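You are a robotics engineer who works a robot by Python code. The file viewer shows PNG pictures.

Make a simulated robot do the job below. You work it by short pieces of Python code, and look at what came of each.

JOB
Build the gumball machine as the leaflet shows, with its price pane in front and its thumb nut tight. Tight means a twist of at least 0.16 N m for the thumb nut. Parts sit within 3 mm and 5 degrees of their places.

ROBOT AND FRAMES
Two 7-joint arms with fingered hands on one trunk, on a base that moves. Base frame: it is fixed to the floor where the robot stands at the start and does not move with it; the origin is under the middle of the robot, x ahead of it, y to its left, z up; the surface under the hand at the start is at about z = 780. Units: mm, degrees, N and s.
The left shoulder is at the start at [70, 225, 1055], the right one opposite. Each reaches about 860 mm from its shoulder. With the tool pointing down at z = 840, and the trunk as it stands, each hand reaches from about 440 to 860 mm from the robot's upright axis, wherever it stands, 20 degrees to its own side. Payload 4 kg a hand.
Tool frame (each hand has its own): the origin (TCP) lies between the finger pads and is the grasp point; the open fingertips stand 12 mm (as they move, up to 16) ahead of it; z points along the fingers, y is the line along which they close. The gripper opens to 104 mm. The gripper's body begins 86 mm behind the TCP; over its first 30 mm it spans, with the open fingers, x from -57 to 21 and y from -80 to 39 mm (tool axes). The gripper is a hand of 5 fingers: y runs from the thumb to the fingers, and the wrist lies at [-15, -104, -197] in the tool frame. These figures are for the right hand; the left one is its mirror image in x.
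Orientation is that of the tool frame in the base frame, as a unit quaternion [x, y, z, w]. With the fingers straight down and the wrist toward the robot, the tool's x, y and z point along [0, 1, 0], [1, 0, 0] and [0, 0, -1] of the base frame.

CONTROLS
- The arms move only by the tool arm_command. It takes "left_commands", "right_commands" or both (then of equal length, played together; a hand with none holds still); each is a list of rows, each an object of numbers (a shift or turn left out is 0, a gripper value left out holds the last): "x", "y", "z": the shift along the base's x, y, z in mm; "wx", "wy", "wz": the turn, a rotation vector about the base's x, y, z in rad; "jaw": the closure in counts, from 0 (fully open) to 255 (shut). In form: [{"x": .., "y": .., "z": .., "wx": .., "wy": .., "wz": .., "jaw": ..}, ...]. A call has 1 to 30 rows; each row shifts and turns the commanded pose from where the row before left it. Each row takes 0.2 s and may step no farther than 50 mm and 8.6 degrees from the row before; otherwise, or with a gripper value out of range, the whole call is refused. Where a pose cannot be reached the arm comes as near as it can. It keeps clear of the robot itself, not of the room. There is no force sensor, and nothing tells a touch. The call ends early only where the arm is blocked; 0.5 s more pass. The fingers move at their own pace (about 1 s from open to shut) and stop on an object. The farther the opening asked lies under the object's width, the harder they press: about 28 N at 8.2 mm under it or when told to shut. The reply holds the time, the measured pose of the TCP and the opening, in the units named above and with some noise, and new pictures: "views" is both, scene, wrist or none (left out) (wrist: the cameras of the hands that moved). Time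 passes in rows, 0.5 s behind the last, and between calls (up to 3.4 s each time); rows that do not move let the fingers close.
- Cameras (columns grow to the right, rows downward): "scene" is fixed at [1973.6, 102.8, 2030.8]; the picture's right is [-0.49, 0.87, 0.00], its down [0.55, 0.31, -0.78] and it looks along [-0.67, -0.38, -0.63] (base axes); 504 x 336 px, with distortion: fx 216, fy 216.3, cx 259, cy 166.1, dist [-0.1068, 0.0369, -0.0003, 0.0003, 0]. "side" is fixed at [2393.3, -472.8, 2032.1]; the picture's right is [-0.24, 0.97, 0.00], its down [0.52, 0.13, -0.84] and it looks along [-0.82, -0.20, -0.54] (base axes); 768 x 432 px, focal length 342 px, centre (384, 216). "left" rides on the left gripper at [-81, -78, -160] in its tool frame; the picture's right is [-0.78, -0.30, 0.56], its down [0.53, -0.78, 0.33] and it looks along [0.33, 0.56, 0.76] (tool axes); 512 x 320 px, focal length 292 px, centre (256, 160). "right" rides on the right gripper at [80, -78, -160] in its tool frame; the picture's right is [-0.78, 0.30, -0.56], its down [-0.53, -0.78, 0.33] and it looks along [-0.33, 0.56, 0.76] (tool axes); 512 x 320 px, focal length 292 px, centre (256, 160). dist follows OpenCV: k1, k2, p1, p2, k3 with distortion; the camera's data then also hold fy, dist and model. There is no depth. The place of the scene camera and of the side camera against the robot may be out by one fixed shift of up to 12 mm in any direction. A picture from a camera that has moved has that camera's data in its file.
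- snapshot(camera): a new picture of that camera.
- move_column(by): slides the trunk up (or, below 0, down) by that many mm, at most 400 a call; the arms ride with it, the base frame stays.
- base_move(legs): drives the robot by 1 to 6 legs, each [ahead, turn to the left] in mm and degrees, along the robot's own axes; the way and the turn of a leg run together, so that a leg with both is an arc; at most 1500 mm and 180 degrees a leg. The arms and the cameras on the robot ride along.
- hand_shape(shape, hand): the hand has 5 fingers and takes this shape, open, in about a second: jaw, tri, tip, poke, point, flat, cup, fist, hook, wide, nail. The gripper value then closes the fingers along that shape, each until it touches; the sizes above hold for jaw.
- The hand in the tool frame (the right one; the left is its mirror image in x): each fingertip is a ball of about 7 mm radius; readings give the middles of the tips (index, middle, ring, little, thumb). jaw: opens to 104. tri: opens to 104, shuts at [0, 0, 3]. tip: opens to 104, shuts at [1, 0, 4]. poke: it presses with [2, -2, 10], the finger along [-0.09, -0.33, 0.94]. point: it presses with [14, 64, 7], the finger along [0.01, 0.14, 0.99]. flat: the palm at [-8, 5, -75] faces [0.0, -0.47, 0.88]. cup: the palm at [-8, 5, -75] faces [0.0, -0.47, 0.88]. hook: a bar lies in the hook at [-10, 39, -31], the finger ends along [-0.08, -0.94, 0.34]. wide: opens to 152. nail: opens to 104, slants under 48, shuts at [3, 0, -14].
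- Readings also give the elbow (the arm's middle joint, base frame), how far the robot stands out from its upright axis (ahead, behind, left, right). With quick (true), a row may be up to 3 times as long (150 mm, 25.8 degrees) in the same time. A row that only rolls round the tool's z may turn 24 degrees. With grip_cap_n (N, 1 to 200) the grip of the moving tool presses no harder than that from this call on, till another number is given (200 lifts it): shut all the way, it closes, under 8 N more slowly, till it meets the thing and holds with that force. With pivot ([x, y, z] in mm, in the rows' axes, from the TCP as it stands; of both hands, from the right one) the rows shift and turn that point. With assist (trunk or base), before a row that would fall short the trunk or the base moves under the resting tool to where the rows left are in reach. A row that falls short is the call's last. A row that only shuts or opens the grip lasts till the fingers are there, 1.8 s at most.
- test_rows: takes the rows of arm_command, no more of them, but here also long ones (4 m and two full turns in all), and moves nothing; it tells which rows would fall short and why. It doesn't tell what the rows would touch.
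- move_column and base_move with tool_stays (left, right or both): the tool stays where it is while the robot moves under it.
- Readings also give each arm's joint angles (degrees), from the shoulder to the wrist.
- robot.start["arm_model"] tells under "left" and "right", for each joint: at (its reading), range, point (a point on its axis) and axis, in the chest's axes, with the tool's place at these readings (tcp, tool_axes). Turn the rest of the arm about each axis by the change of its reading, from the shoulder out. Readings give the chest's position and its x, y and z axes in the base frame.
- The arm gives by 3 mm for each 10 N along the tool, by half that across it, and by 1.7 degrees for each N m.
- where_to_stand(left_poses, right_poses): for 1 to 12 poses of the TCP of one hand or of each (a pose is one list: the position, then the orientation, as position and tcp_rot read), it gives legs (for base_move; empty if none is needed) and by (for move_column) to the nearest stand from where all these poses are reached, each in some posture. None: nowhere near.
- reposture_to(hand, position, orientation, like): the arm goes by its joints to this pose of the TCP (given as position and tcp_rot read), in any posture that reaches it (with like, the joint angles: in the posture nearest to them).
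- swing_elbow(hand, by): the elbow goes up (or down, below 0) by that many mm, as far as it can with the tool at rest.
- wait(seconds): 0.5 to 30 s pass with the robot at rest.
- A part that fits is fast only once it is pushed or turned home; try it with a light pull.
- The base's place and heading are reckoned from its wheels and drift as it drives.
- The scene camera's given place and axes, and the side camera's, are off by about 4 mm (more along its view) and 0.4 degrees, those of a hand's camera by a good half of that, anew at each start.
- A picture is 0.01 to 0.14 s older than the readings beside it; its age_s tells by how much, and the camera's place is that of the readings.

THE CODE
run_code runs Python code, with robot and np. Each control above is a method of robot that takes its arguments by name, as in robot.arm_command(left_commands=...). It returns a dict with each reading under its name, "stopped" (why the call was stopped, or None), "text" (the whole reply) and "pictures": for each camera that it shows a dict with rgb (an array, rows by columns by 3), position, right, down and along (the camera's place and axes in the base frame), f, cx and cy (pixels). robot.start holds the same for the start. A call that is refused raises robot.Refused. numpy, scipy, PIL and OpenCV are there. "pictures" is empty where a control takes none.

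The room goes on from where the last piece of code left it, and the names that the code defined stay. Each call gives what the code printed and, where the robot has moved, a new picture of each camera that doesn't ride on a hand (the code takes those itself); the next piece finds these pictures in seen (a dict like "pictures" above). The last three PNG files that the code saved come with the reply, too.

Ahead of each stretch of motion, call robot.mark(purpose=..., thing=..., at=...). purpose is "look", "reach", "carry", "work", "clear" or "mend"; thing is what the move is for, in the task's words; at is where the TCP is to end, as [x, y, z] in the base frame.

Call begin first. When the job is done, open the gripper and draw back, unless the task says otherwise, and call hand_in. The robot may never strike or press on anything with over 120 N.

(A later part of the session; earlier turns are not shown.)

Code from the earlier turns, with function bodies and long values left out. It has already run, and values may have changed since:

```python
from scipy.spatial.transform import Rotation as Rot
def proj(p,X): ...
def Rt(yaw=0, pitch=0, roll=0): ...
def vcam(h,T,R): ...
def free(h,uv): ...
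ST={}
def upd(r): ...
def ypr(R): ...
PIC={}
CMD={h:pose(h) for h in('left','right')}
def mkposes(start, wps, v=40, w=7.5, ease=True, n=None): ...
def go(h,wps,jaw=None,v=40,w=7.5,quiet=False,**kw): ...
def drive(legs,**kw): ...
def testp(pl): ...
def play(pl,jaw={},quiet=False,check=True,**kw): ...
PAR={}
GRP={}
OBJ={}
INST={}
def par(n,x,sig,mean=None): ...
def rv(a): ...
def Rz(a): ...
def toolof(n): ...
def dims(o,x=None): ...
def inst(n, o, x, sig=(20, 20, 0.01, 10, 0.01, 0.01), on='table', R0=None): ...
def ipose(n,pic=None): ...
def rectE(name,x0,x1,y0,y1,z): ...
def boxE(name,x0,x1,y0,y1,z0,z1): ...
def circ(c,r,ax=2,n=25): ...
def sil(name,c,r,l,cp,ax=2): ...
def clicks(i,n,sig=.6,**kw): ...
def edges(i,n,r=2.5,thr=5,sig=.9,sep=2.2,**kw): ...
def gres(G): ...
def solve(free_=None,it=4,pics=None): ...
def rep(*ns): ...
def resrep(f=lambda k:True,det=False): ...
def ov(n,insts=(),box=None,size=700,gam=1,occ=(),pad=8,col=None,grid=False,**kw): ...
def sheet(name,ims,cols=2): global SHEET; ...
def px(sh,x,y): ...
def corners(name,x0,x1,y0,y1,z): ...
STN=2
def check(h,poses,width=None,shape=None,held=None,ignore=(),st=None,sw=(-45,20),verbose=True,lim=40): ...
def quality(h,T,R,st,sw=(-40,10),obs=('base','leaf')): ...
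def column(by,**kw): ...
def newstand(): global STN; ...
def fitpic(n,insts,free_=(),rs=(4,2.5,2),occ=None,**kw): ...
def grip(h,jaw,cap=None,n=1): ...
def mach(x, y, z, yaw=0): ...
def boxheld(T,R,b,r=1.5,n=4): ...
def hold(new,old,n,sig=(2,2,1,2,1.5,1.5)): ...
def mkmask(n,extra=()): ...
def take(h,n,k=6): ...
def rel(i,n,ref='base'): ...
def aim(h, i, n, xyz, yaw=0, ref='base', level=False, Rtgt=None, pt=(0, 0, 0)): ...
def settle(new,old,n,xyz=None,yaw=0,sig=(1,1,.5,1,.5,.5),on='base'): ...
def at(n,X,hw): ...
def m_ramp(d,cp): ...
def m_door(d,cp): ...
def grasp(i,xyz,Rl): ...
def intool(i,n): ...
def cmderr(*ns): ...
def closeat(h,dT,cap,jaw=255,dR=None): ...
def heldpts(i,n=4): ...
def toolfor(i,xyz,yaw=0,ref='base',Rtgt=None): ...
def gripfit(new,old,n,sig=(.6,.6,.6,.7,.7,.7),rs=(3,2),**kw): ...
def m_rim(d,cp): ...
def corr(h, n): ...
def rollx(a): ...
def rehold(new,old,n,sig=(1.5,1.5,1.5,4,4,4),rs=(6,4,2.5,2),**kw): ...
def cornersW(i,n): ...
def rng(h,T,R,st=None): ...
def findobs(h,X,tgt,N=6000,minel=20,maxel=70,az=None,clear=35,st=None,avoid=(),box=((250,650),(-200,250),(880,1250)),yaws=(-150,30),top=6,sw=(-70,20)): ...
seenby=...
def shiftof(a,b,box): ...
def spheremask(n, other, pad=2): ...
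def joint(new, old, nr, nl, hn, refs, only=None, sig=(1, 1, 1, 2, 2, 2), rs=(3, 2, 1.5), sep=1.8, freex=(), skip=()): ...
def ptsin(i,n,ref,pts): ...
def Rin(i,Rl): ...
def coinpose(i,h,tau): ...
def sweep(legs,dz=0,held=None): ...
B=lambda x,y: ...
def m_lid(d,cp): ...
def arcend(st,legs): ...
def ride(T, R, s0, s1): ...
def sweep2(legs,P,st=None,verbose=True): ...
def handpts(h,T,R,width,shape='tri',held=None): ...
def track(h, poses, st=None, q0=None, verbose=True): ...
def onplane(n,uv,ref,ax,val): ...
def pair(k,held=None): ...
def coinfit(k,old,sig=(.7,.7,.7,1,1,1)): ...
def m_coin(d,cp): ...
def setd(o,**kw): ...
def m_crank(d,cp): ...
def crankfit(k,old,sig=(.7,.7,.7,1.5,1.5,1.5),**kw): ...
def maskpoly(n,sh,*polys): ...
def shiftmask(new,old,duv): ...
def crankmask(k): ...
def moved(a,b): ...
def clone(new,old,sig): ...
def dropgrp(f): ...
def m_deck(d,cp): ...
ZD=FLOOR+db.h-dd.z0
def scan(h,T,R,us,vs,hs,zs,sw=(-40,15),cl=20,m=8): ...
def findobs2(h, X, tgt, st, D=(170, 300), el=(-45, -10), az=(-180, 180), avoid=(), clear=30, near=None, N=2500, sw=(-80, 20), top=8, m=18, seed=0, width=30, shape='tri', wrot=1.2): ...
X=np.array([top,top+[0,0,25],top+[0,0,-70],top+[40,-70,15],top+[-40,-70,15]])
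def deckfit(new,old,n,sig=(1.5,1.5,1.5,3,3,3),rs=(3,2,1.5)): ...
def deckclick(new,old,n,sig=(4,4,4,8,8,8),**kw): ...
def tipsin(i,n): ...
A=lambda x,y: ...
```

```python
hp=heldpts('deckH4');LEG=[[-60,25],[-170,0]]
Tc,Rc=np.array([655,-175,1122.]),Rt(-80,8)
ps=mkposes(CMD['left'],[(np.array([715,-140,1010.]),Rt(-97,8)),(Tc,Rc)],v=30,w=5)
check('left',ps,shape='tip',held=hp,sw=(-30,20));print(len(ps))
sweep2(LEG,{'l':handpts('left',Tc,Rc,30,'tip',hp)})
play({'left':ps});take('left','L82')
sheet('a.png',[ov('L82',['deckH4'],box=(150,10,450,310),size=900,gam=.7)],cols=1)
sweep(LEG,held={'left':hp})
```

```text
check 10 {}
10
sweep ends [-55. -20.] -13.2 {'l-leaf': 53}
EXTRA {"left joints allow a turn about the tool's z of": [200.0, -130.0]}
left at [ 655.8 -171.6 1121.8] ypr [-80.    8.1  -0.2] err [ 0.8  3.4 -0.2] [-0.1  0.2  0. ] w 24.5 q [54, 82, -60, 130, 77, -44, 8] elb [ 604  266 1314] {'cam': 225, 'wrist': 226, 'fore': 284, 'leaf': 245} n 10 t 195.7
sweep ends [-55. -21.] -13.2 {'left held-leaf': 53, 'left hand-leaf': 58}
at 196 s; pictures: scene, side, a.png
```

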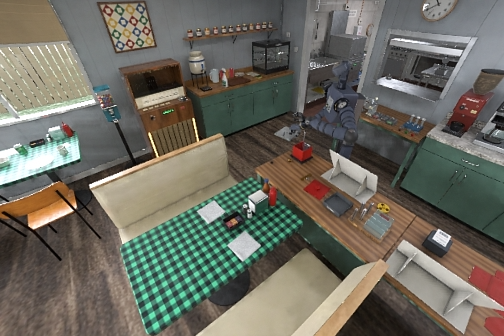

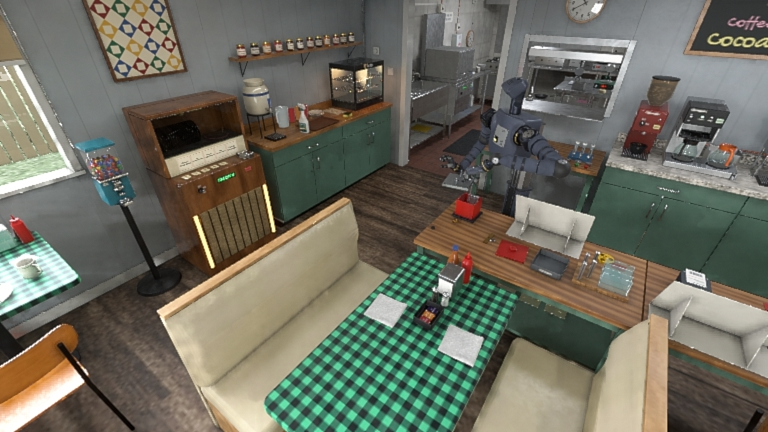

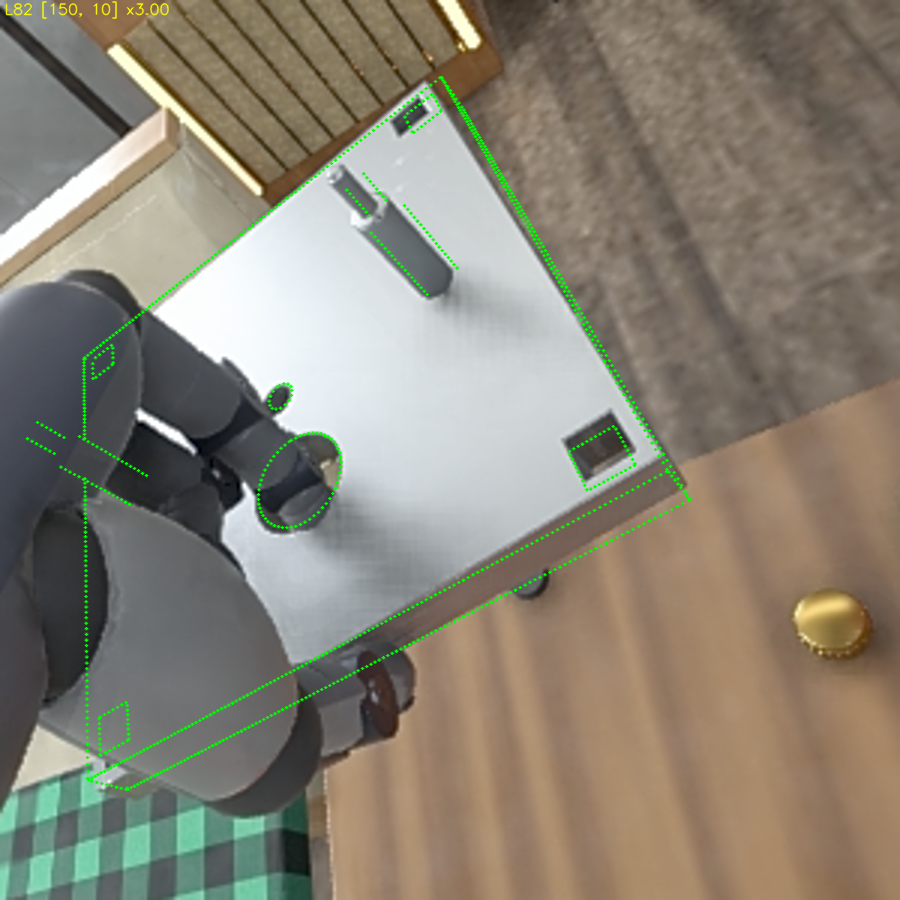

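```python
def toolRT(i):
    x=PAR['p_'+i]['x'];return x[:3].copy(),Rz(x[3])@rv([x[4],x[5],0])@INST[i]['R0']
def deckauto(new,n,refs=('deckH3','deckH4'),ts=np.linspace(-.3,1.3,9)):
    (Ta,Ra),(Tb_,Rb_)=toolRT(refs[0]),toolRT(refs[1]);best_=None
    for t in ts:
        R=Rot.from_rotvec(Rot.from_matrix(Rb_@Ra.T).as_rotvec()*t).as_matrix()@Ra;dropgrp(lambda k:k[0]==new)
        inst(new,'deck',[*(Ta+(Tb_-Ta)*t),0,0,0],(2,2,2,3,3,3),on='tool',R0=R)
        for r_ in(3,2,1.5): edges(new,n,r=r_);solve(['p_'+new],it=2,pics=[n])
        r=gres(GRP[(new,n,'e')]);sc=(np.abs(r)<.5).sum()
        if best_ is None or sc>best_[0]: best_=(sc,*toolRT(new))
    dropgrp(lambda k:k[0]==new);inst(new,'deck',[*best_[1],0,0,0],(1,1,1,2,2,2),on='tool',R0=best_[2])
    for r_ in(1.5,1.5): edges(new,n,r=r_);solve(['p_'+new],it=2,pics=[n])
    print('score',best_[0],'TCP in part',*[x.round(2) for x in intool(new,n)]);tipsin(new,n)
deckauto('deckH5','L82')
T,R=ipose('deckH5','L82');Tt,Rt_=toolof('L82');zi=(R.T@(Tt+Rt_@np.array(PIC['L82']['tips'][0])-T))[2]
if zi<18.3:
    drive(LEG);newstand();take('left','L83');take('right','R83');deckauto('deckH6','L83')
    sheet('a.png',[ov('L83',['deckH6','bodyM','base'],box=(0,0,512,320),size=1000),ov('R83',['bodyM','base'],box=(0,0,512,320),size=1000)],cols=1)
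```

```text
score 274 TCP in part [-59.87  -1.13  16.54] [0.3  9.04 1.13]
tips in part [array([-38.2,  -0.7,  15.5]), array([-79.1,  -1.2,  12. ])] world tilt [-78.7   0.9  -1.3]
left [ 430.97  105.74 1119.9 ] ypr [-55.8    7.95  -0.04] w 24.2 q [54.2, 81.6, -60.2, 130.4, 76.5, -44.1, 8.5] elb [ 203.69  486.75 1312.  ]
right [ 224.23 -396.69 1010.6 ] ypr [ 100.64   88.22 -105.06] w 26.5 q [-31.9, 38.2, -16.5, 94.2, 33.3, 75.4, -9.4] elb [-214.15 -412.56 1105.6 ]
t 198.6 chest [ -52.18  -16.34 1341.5 ] head -14.2 stopped None
score 306 TCP in part [-60.24  -1.34  18.39] [0.42 8.34 1.14]
tips in part [array([-38.6,  -0.9,  17.1]), array([-79.4,  -0.7,  13.5])] world tilt [-54.6   0.4  -1.2]
at 199 s; pictures: scene, side, a.png
```

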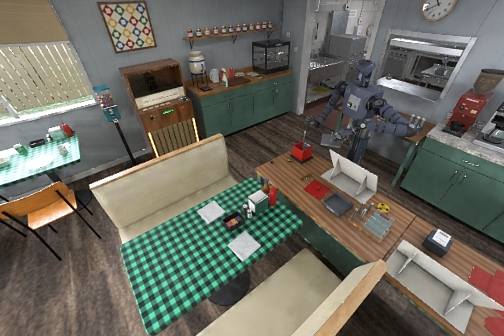

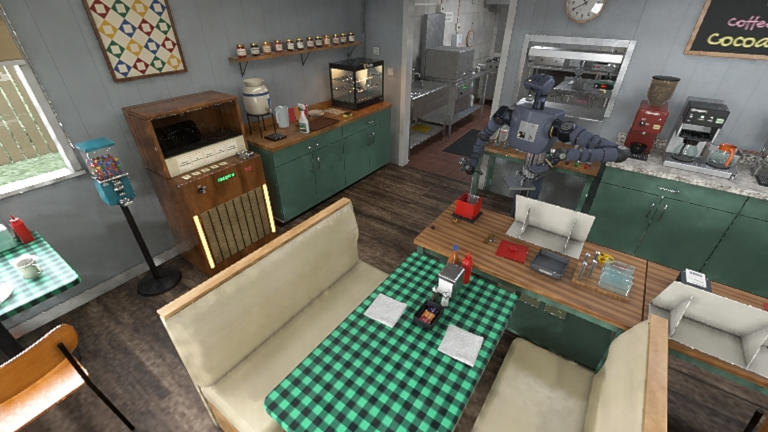

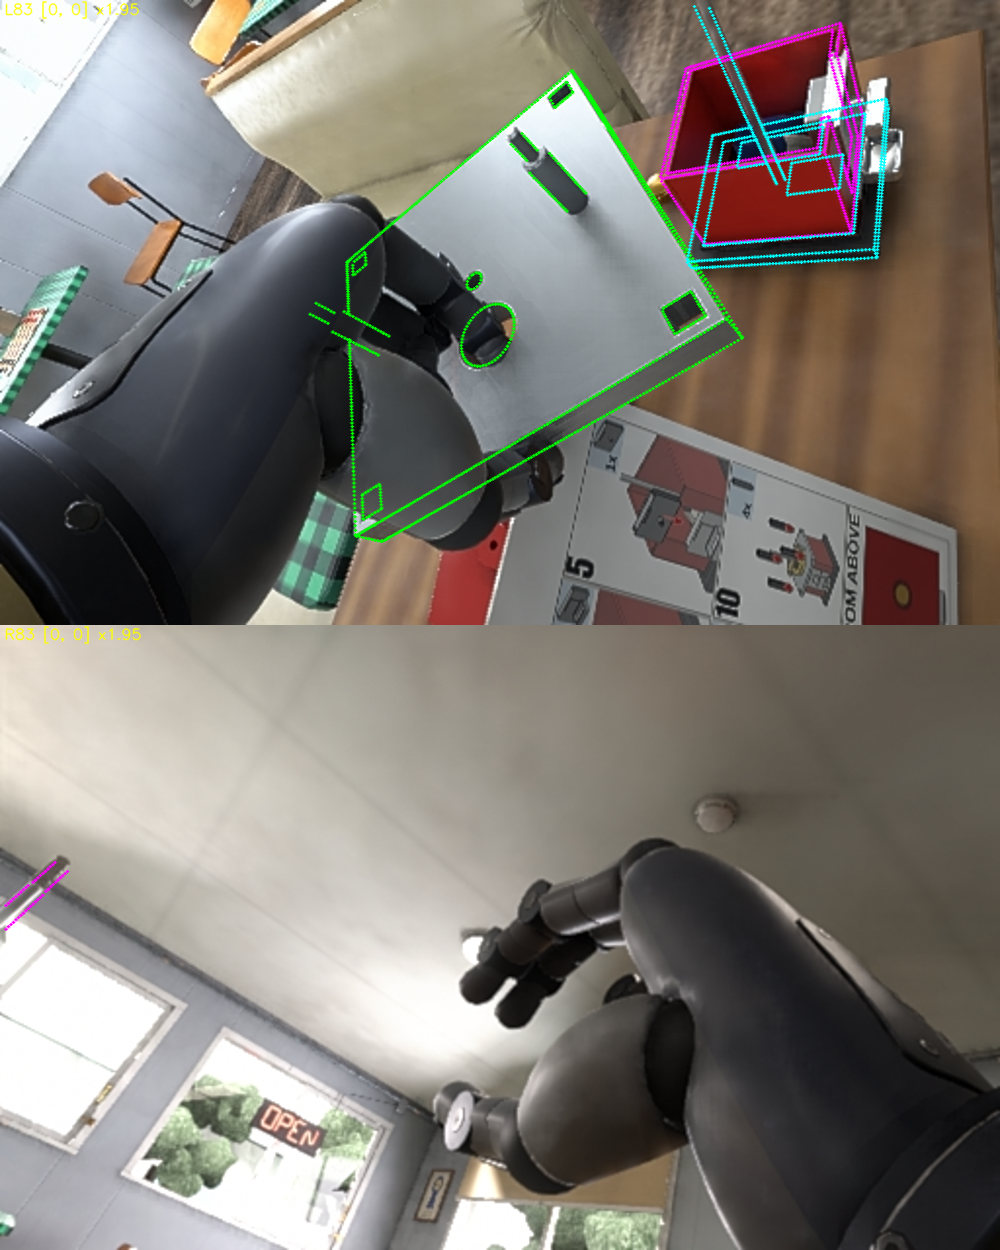

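```python
for r_ in(4,3,2):
    edges('bodyM','L83',r=r_,occ=['deckH6','coinM'],skip=('ob','so','si','sb'));edges('base','L83',r=r_,occ=['deckH6','bodyM','coinM','doorM','crankM'],only=('rod','thr','ot'));edges('base','R83',r=r_,only=('rod','thr'))
    solve(['st_%d'%STN,'pic_L83','pic_R83'],it=2)
resrep(lambda k:k[1] in('L83','R83'));rep('st_%d'%STN)
def Rax(z,y):
    z=np.array(z,float);z/=np.linalg.norm(z);x=np.cross(y,z);x/=np.linalg.norm(x);return np.stack([x,np.cross(z,x),z],1)
hp=heldpts('deckH6');RT=dims('base').H
Th,Rh=toolfor('deckH6',[0,0,RT+16]);print(Th,ypr(Rh))
TR,RR=np.array([455,-368,1030.]),Rax([.9,.43,-.06],[0,0,1])
c=vcam('right',TR,RR);print(c['position'],proj(c,X).round(),free('right',proj(c,X)))
T0,R0=CMD['left']
pl=mkposes(CMD['left'],[(np.array([400,-90,1125.]),Rt(-20,8)),(Th+[0,12,3],Rz(-1.5)@Rh),(Th,Rh)],v=32,w=5.5);pr=mkposes(CMD['right'],[(TR,RR)],n=len(pl))
check('left',pl,held=hp,shape='tip');check('right',pr,sw=(-100,20));print(testp({'left':pl,'right':pr}))
o=track('left',pl,verbose=False);print(o[-1]);print(rng('left',*toolfor('deckH6',[0,0,ZD])))
sheet('a.png',[ov('L83',['bodyM','base'],box=(330,0,480,150),size=700,occ=['bodyM','deckH6'])],cols=1)
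```

```text
('deckH6', 'L83', 'e') 345 med|r| 0.14 ; ('bodyM', 'L83', 'e') 246 med|r| 0.22 ; ('base', 'L83', 'e') 170 med|r| 0.28 ; ('base', 'R83', 'e') 54 med|r| 0.27 ; 
st_10 [2.91 0.86 0.46] +- [0.88 0.62 0.15]
[ 391.42 -221.9  1107.73] [-1.6   8.34  1.14]
[ 272.44 -366.03  962.37] [[ 90.  91.]
 [109.  70.]
 [ 21. 166.]
 [187. 138.]
 [181.  70.]] [90. 69. 21. 65. 70.]
check 12 {'held-base': (24, 10, '')}
check 12 {}
True
(array([  92.23,   -2.36, -101.31,  101.  ,   49.96, -100.08,  116.  ]), np.float64(14.922597698938148), array([ 381.51,   71.79, 1350.37]))
sw -100..41 best 20 at -18 q=[56, -2, -99, 85, 13, -94, 106]
at 199 s; pictures: scene, side, a.png
```

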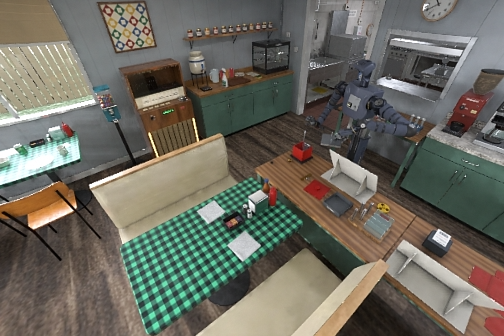

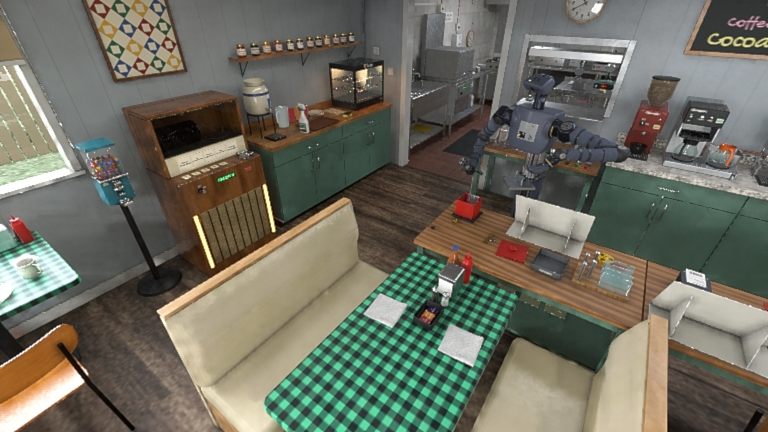

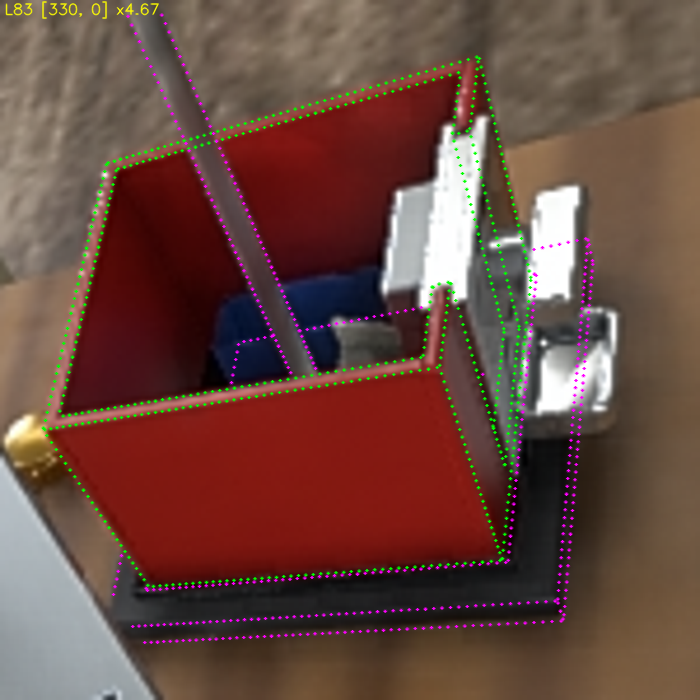

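```python
play({'left':pl,'right':pr})
def pair(k,mask=False):
    take('right','R%d'%k);take('left','L%d'%k)
    for n in('R%d'%k,'L%d'%k): PIC[n]['cmds']=dict(CMD);PIC[n]['shape']=ST[PIC[n]['hand']+'_shape']
pair(84);deckauto('deckH7','L84');seenby('deck84','deckH7','L84')
sheet('a.png',[ov('L84',['deckH7','bodyM','base'],box=(0,0,512,320),size=1000,occ=['deckH7']),ov('R84',['deck84','base'],box=(0,0,512,320),size=1000,gam=.7)],cols=1)
sheet('b.png',[ov('R84',[],box=(0,0,240,200),size=1300,gam=.6)],cols=1)
```

```text
EXTRA {"left joints allow a turn about the tool's z of": [230.0, -70.0], "right joints allow a turn about the tool's z of": [80.0, -210.0]}
left at [ 389.5 -221.9 1109.3] ypr [-1.6  8.2  1.2] err [-2.   0.   1.6] [0.1 0.1 0. ] w 24.1 q [74, -1, -85, 101, 30, -113, 100] elb [ 366   83 1250] {'cam': 231, 'wrist': 128, 'fore': 211, 'leaf': 184} n 12 t 201.8
right at [ 452.7 -368.9 1030.6] ypr [28.3 87.  -2.5] err [-2.3 -0.9  0.6] [ 0.1 -0.5  0.3] w 26.5 q [17, 36, -38, 66, 20, 65, 26] elb [   3 -452 1086] {'cam': 216, 'wrist': 191, 'fore': 253, 'leaf': 495} n 12 t 201.8
score 285 TCP in part [-60.13  -0.99  18.38] [-0.24  8.86  1.52]
tips in part [array([-38.5,  -0.8,  17.3]), array([-79.9,  -0.8,  13. ])] world tilt [ 0.6  0.7 -0.3]
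at 202 s; pictures: scene, side, a.png, b.png
```

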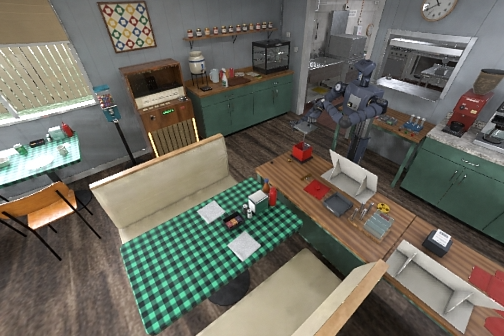

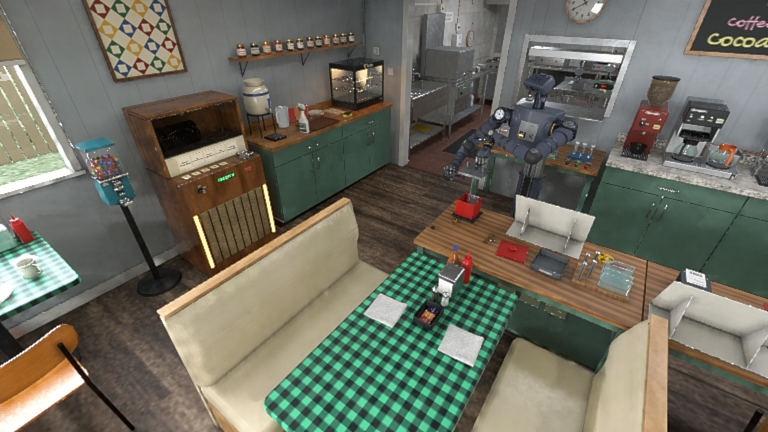

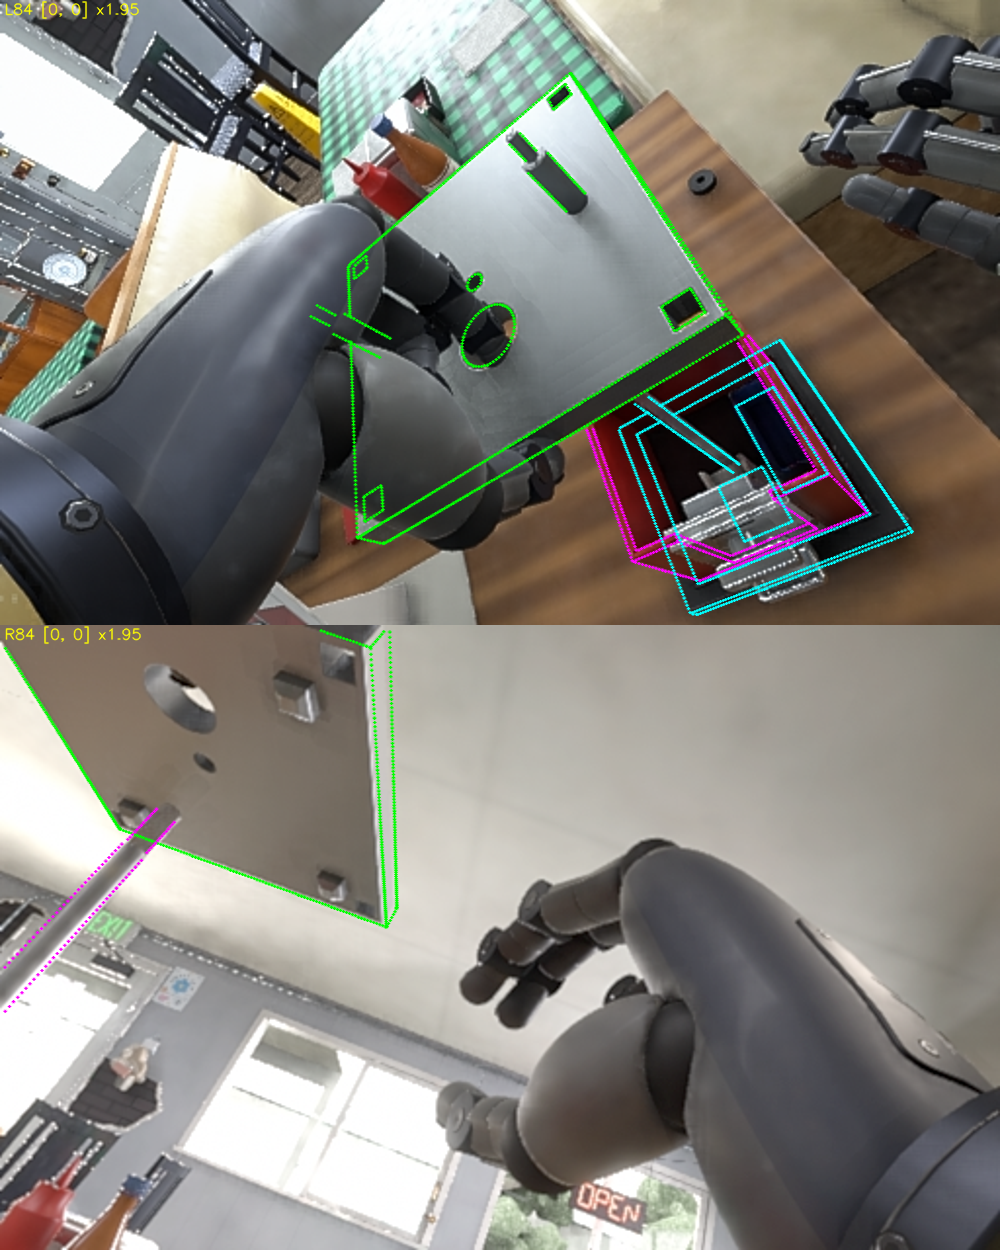

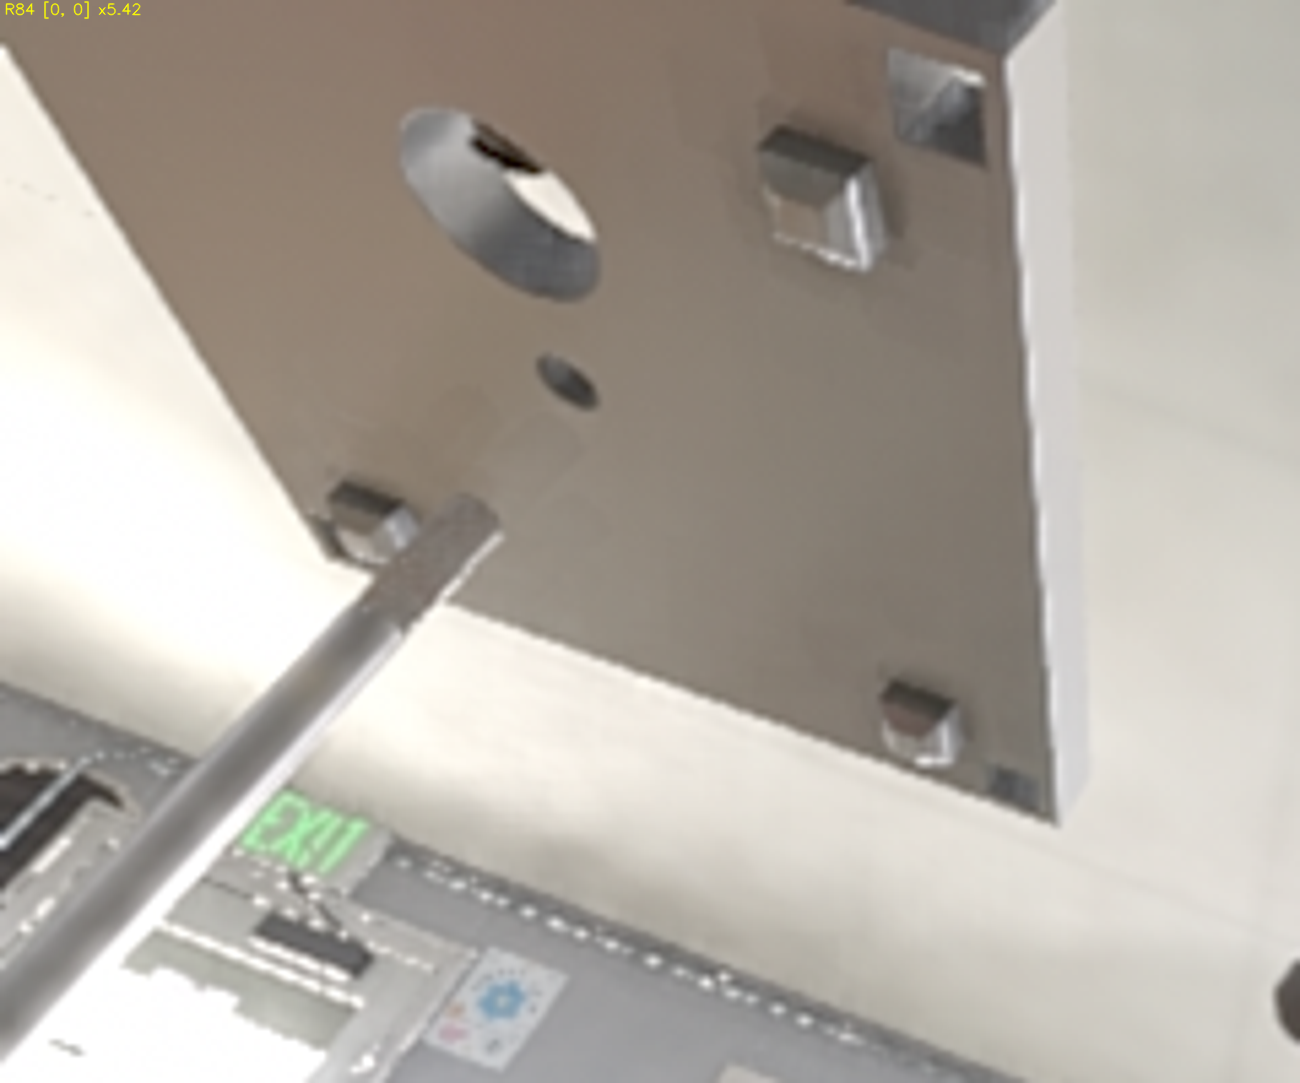

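```python
def m_deck(d,cp):
    e={**boxE('o',-d.a,d.a,-d.a,d.a,d.z0,d.h),'hole':circ((0,0,d.h),d.r),'big':circ((-d.bx,0,d.h),d.br),'uhole':circ((0,0,d.z0),d.r),'ubig':circ((-d.bx,0,d.z0),d.br)};b=[(-d.a,d.a,-d.a,d.a,d.z0,d.h)]
    for k,(x,y,z) in corners('s',-d.s,d.s,-d.s,d.s,d.h).items(): e.update(rectE(k,x-d.sw,x+d.sw,y-d.sw,y+d.sw,z));e.update(rectE('u'+k,x-d.sw,x+d.sw,y-d.sw,y+d.sw,d.z0))
    for k,(x,y,z) in corners('f',-52,52,-52,52,0).items(): b.append((x-5.3,x+5.3,y-5.3,y+5.3,0,d.z0+1))
    for k,g in(('L',1),('R',-1)): e.update(sil('pin'+k,(0,g*d.py,d.h+1),d.pr,d.ph-2,cp));e.update(sil('ptip'+k,(0,g*d.py,d.h+d.ph+2),2.45,d.pt-d.ph-4,cp));b+=[(0,g*d.py,d.pr,(d.h,d.h+d.ph)),(0,g*d.py,2.4,(d.h,d.h+d.pt))]
    return dict(e=e,b=b,p={**corners('t',-d.a,d.a,-d.a,d.a,d.h),**corners('b',-d.a,d.a,-d.a,d.a,d.z0),**corners('s',-d.s,d.s,-d.s,d.s,d.h),'hole':(0,0,d.h),'uhole':(0,0,d.z0),'ubig':(-d.bx,0,d.z0),'big':(-d.bx,0,d.h),'tipL':(0,d.py,d.h+d.pt),'tipR':(0,-d.py,d.h+d.pt)})
OBJ['deck']['fn']=m_deck
dropgrp(lambda k:k[0].startswith('deckH') or k[0]=='deck1')
setd('deck',r=(4.4,.4),z0=(9,.8))
B=lambda x,y:px('b',x,y)
def deckjoint(k,old,sig=(1,1,1,1.5,1.5,1.5),free_=(),cl=None,rs=(3,2,1.5)):
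    i='deck%d'%k;nl,nr='L%d'%k,'R%d'%k;T,R=toolRT(old);dropgrp(lambda q:q[0]==i);inst(i,'deck',[*T,0,0,0],sig,on='@'+nl,R0=R)
    if cl: clicks(i,nr,**cl);solve(['p_'+i,'pic_'+nr,'pic_'+nl],it=3)
    for r_ in rs:
        edges(i,nl,r=r_);edges(i,nr,r=r_,occ=['base'],sep=1.5)
        edges('base',nr,r=max(r_,2),only=('rod','thr'),occ=[i,'bodyM']);edges('base',nl,r=max(r_,2),only=('rod','ot'),occ=[i,'bodyM','coinM','doorM','crankM'])
        for n in(nl,nr): edges('bodyM',n,r=max(r_,2),skip=('ob','so','si','sb'),occ=[i,'coinM','doorM','crankM'])
        solve(['p_'+i,'pic_'+nr,'pic_'+nl,*free_],it=2)
    resrep(lambda q:q[1] in(nl,nr) and not q[0].startswith('deckH'));rep('pic_'+nl,'pic_'+nr)
    print('hole bottom rel rod top',ptsin(i,nl,'base',[(0,0,dims('deck').z0)])[0]-[0,0,dims('base').H],'ypr',rel(i,nl)[1].round(2));cmderr(nl)
clicks('base','R84',top=B(481,515),sig=1)
deckjoint(84,'deckH7',free_=['d_deck','st_10'],cl=dict(uhole=B(568,381),ubig=B(500,203),bBR=B(1057,824),bFR=B(1003,58)))
rep('d_deck','st_10');resrep(lambda q:q[1]=='R84',det=True)
sheet('b.png',[ov('R84',['deck84','base'],box=(0,0,240,200),size=1300,gam=.6)],cols=1)
```

```text
('base', 'R84', 'c') 2 med|r| 0.44 ; ('deck84', 'R84', 'c') 8 med|r| 0.40 ; ('deck84', 'L84', 'e') 361 med|r| 0.11 ; ('deck84', 'R84', 'e') 496 med|r| 0.16 ; ('base', 'R84', 'e') 144 med|r| 0.30 ; ('base', 'L84', 'e') 141 med|r| 0.34 ; ('bodyM', 'L84', 'e') 271 med|r| 0.21 ; 
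pic_L84 [-0.86  1.54  0.05 -0.14 -0.08 -0.  ] +- [0.25 0.22 0.34 0.05 0.06 0.07]
pic_R84 [-1.44 -0.78 -1.34  0.05  0.05  0.13] +- [0.36 0.26 0.4  0.07 0.07 0.07]
hole bottom rel rod top [-2.53  1.99 25.28] ypr [ 0.91  0.58 -0.04]
L84 seen-cmd [-2.07  1.57  1.62] [-0.07  0.05 -0.01] reads [-2.   0.   1.6] [-0.5  0.   1.6]
d_deck a=75.41(0.02) h=21.36(0.02) z0=7.99(0.09) r=4.37(0.11) bx=29.15(0.08) br=13.38(0.05) s=66.21(0.04) sw=5.23(0.04) py=52.13(0.04) pr=4.80(0.04) ph=27.49(1.00) pt=41.04(0.51)
st_10 [2.85 0.88 0.56] +- [0.1  0.1  0.09]
('base', 'R84', 'c') 2 med|r| 0.44 [-0.5 -0.3]; ('deck84', 'R84', 'c') 8 med|r| 0.40 [-0.3 -0.1 -0.1  1.1  0.5  1.1  0.7  0. ]; ('deck84', 'R84', 'e') {'otR': (0.11, 69), 'obF': (0.09, 15), 'obB': (-0.03, 84), 'obR': (-0.31, 92), 'obL': (0.05, 89), 'ovFR': (0.18, 6), 'ovBR': (-0.02, 4), 'uhole': (0.34, 19), 'ubig': (0.49, 70), 'usFRF': (-1.14, 9), 'usFRB': (-0.19, 9), 'usFRR': (0.85, 8), 'usFRL': (-0.23, 5), 'usBRF': (0.06, 6), 'usBRB': (1.24, 4), 'usBRR': (0.08, 2), 'usBRL': (0.31, 2), 'usBLB': (-0.05, 3)}
('base', 'R84', 'e') {'roda': (-0.27, 61), 'rodb': (-0.11, 56), 'thra': (0.86, 14), 'thrb': (0.12, 13)}
at 202 s; pictures: b.png
```

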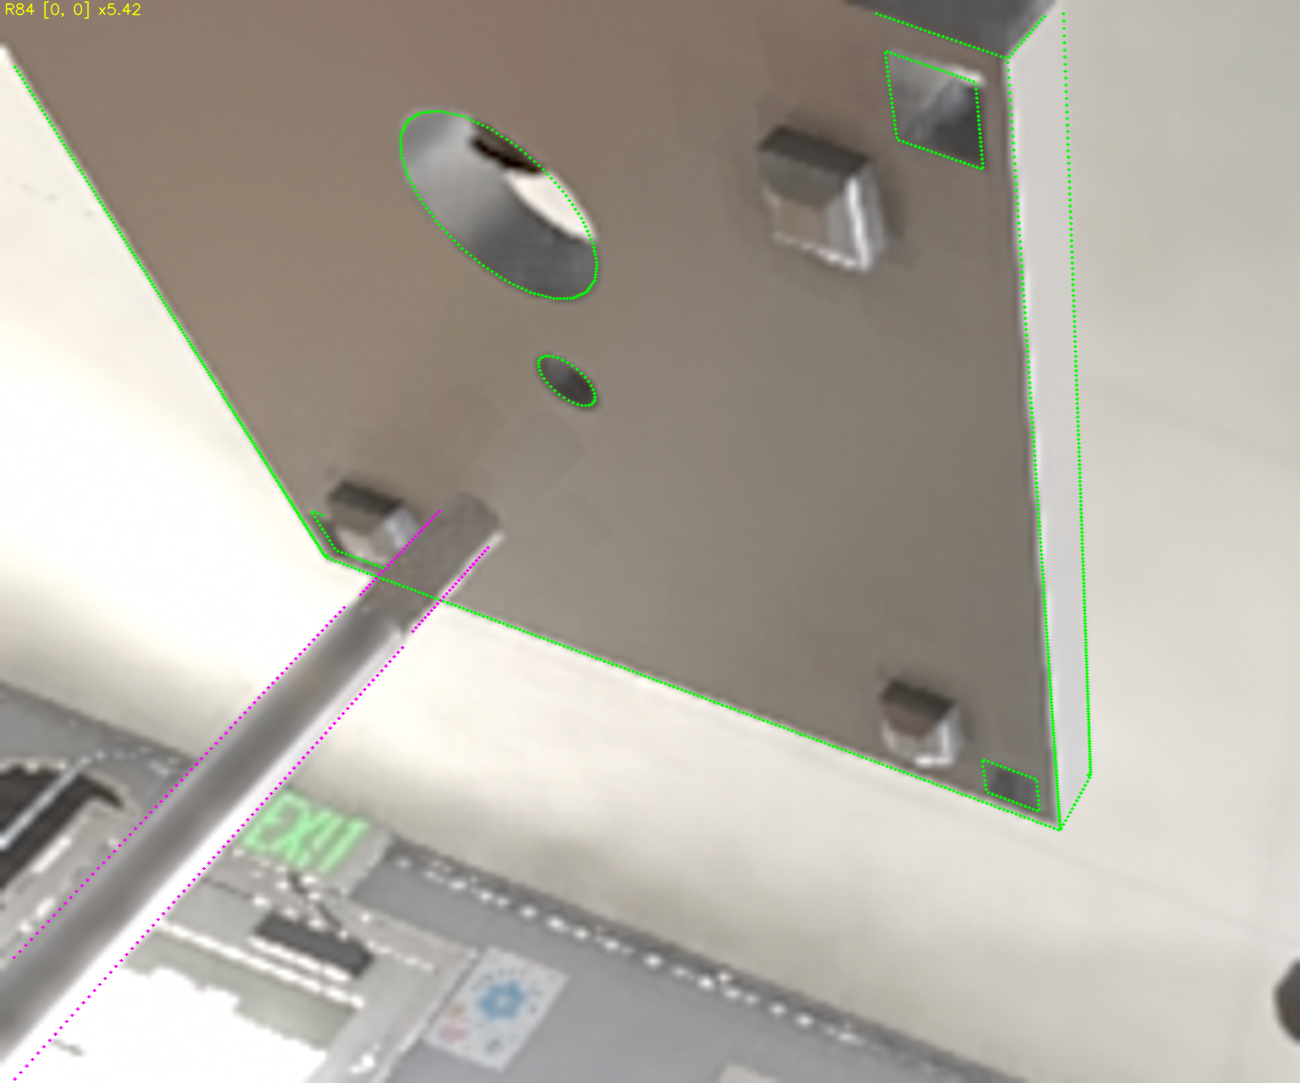

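```python
dd=dims('deck');HB=(0,0,dd.z0)
T,R=aim('left','deck84','L84',[0,0,RT+4],level=True,pt=HB);print(T-CMD['left'][0],ypr(R))
go('left',[(T,R)],v=9)
pair(85);deckauto('deckH8','L85',ts=(0.1,.4,.65,.9));deckjoint(85,'deckH8')
def holeview(k,hw=30):
    n='R%d'%k;X=ipose('base')[0]+[0,0,RT]
    sheet('a.png',[ov(n,['deck%d'%k,'base'],box=at(n,X,hw),size=700,gam=.6),ov(n,[],box=at(n,X,hw),size=700,gam=.6)],cols=2)
holeview(85)
```

```text
[  2.35  -1.16 -21.86] [-2.52  8.92  1.18]
EXTRA {"left joints allow a turn about the tool's z of": [220.0, -70.0]}
left at [ 391.  -222.9 1087.8] ypr [-2.5  9.   1.6] err [-2.8  0.2  1.9] [ 0.4 -0.1  0.1] w 24.1 q [76, -1, -90, 100, 32, -109, 103] elb [ 368   83 1258] {'cam': 217, 'wrist': 112, 'fore': 200, 'leaf': 190} n 4 t 203.1
score 354 TCP in part [-60.2   -0.98  18.51] [-0.33  8.75  1.73]
tips in part [array([-38.6,  -0.8,  17.4]), array([-80. ,  -0.8,  13.1])] world tilt [-0.2 -0.3 -0.2]
('deck85', 'L85', 'e') 354 med|r| 0.11 ; ('deck85', 'R85', 'e') 552 med|r| 0.19 ; ('base', 'R85', 'e') 160 med|r| 1.29 ; ('base', 'L85', 'e') 165 med|r| 0.30 ; ('bodyM', 'L85', 'e') 259 med|r| 0.28 ; 
pic_L85 [ 0.8   0.28  0.78 -0.    0.07 -0.01] +- [0.23 0.2  0.34 0.05 0.05 0.06]
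pic_R85 [-1.51 -1.63 -1.67 -0.17 -0.03  0.11] +- [0.36 0.25 0.41 0.07 0.07 0.07]
hole bottom rel rod top [ 0.06 -0.75  4.68] ypr [-0.19 -0.37 -0.14]
L85 seen-cmd [-2.56  1.    2.65] [ 0.33 -0.09 -0.03] reads [-2.8  0.2  1.9] [-3.9  1.3  1.8]
at 203 s; pictures: scene, side, a.png
```

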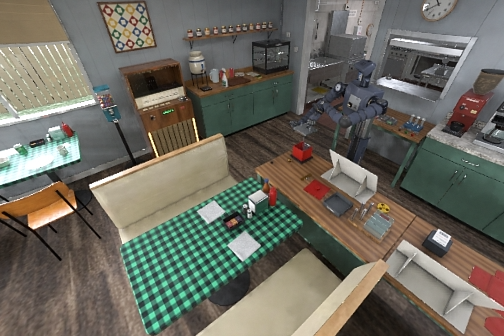

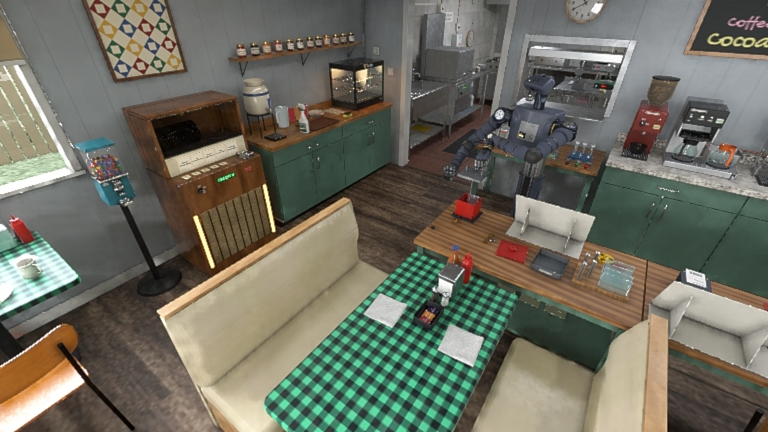

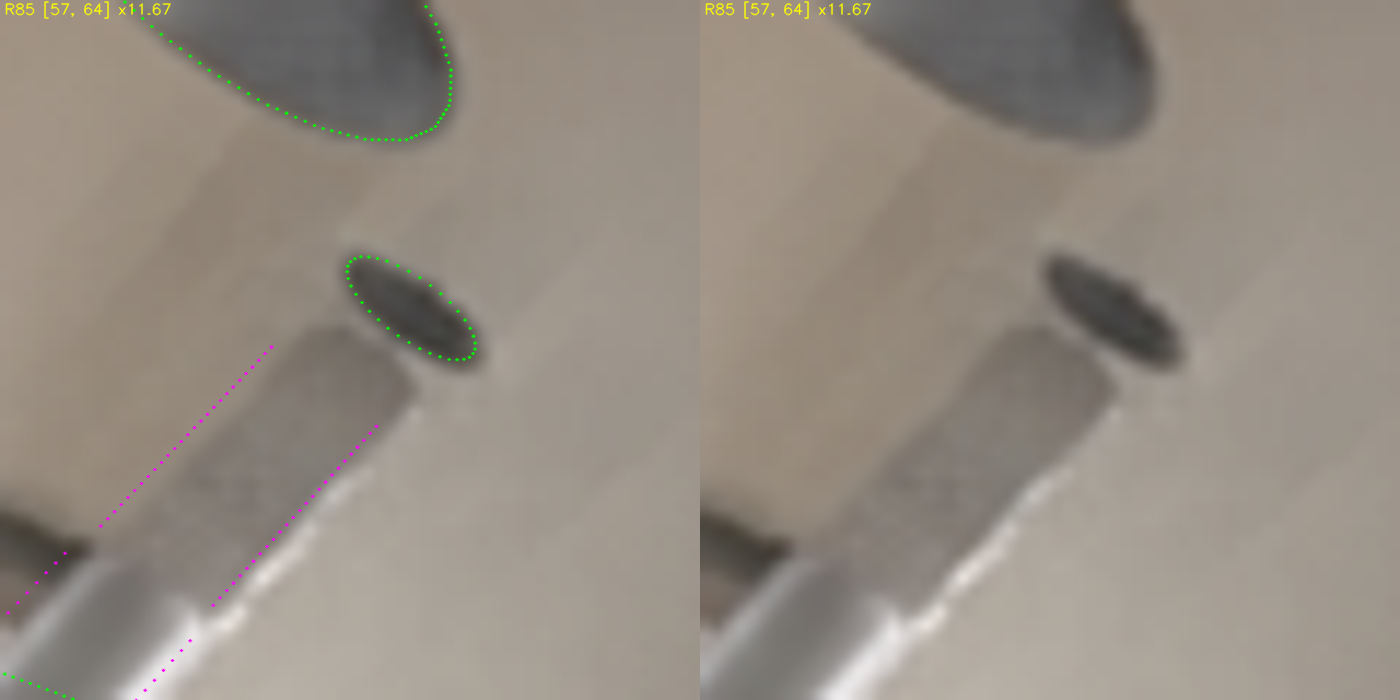

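```python
A=lambda x,y:px('a',x,y)
print(shiftof('R84','R85',(0,200,200,318)),shiftof('R84','R85',(0,130,45,200)))
def tie(new,old,sig=(.25,.25,.25,.03,.03,.03)):
    # a resting hand: start from the pose fitted for the older picture
    p,q=PIC[new],PIC[old];e=PAR['pic_'+old]['x'];p['Tm'],p['Rm']=q['Tm'].copy(),q['Rm'].copy();par('pic_'+new,e.copy(),sig)
dropgrp(lambda q:q[1] in('R85','L85'));tie('R85','R84',(.5,.5,.5,.06,.06,.06));PAR['pic_L85']['x'][:]=0
clicks('base','R85',top=A(364,364),sig=.7)
deckjoint(85,'deckH8',cl=dict(uhole=A(413,311)));resrep(lambda q:q[1] in('R85','L85'),det=True)
holeview(85)
sheet('b.png',[ov('L85',['bodyM','base'],box=(290,160,490,320),size=1100,gam=.6,occ=['deck85','bodyM','coinM','doorM','crankM'])],cols=1)
```

```text
[-0.03 -0.03] [ 0.64 -0.01]
('base', 'R85', 'c') 2 med|r| 0.17 ; ('deck85', 'R85', 'c') 2 med|r| 0.07 ; ('deck85', 'L85', 'e') 360 med|r| 0.11 ; ('deck85', 'R85', 'e') 552 med|r| 0.17 ; ('base', 'R85', 'e') 129 med|r| 0.27 ; ('base', 'L85', 'e') 164 med|r| 0.29 ; ('bodyM', 'L85', 'e') 254 med|r| 0.23 ; 
pic_L85 [ 0.46  0.68  0.47 -0.08  0.02 -0.03] +- [0.21 0.17 0.29 0.05 0.05 0.06]
pic_R85 [-2.17 -1.05 -1.53  0.08  0.06  0.18] +- [0.29 0.21 0.3  0.05 0.05 0.05]
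hole bottom rel rod top [-0.73 -0.35  4.84] ypr [-0.1  -0.24 -0.07]
L85 seen-cmd [-2.91  1.39  2.34] [ 0.25 -0.14 -0.04] reads [-2.8  0.2  1.9] [-3.9  1.3  1.8]
('base', 'R85', 'c') 2 med|r| 0.17 [0.2 0.1]; ('deck85', 'R85', 'c') 2 med|r| 0.07 [-0.  -0.1]; ('deck85', 'L85', 'e') {'otF': (-0.03, 69), 'otB': (-0.02, 76), 'otL': (-0.22, 2), 'obF': (0.15, 61), 'ovFL': (-0.61, 6), 'hole': (-0.17, 10), 'big': (-0.24, 30), 'sFRF': (0.06, 10), 'sFRB': (-0.06, 10), 'sFRR': (-0.03, 8), 'sFRL': (-0.04, 8), 'sBRF': (-0.15, 6), 'sBRB': (-0.04, 6), 'sBRR': (-0.13, 2), 'sBRL': (-0.34, 2), 'pinRa': (-0.05, 19), 'pinRb': (0.13, 19), 'ptipRa': (0.29, 8), 'ptipRb': (-0.05, 8)}
('deck85', 'R85', 'e') {'otF': (-0.14, 35), 'otR': (0.08, 61), 'obF': (0.04, 64), 'obB': (-0.06, 85), 'obR': (-0.3, 88), 'obL': (0.07, 73), 'ovFR': (0.09, 10), 'uhole': (0.29, 18), 'ubig': (0.29, 72), 'usFRF': (-1.09, 9), 'usFRB': (-0.28, 9), 'usFRR': (0.98, 8), 'usFRL': (0.47, 7), 'usBRF': (0.14, 5), 'usBRB': (1.14, 5), 'usBRR': (0.07, 2), 'usBRL': (0.22, 1)}
('base', 'R85', 'e') {'roda': (-0.29, 54), 'rodb': (0.03, 47), 'thra': (0.74, 14), 'thrb': (0.19, 14)}
('base', 'L85', 'e') {'otF': (-0.18, 53), 'otB': (0.39, 6), 'otL': (-0.19, 11), 'roda': (-0.35, 48), 'rodb': (0.25, 46)}
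('bodyM', 'L85', 'e') {'otR': (0.57, 44), 'otL': (-0.03, 42), 'ovFR': (-0.15, 11), 'ovFL': (0.85, 23), 'ovBR': (-0.06, 9), 'itR': (-0.05, 43), 'itL': (0.08, 39), 'otFL': (-0.22, 9), 'itFL': (0.68, 9), 'otFR': (-0.86, 9), 'itFR': (-0.96, 13), 'stR': (0.39, 3)}
at 203 s; pictures: a.png, b.png
```

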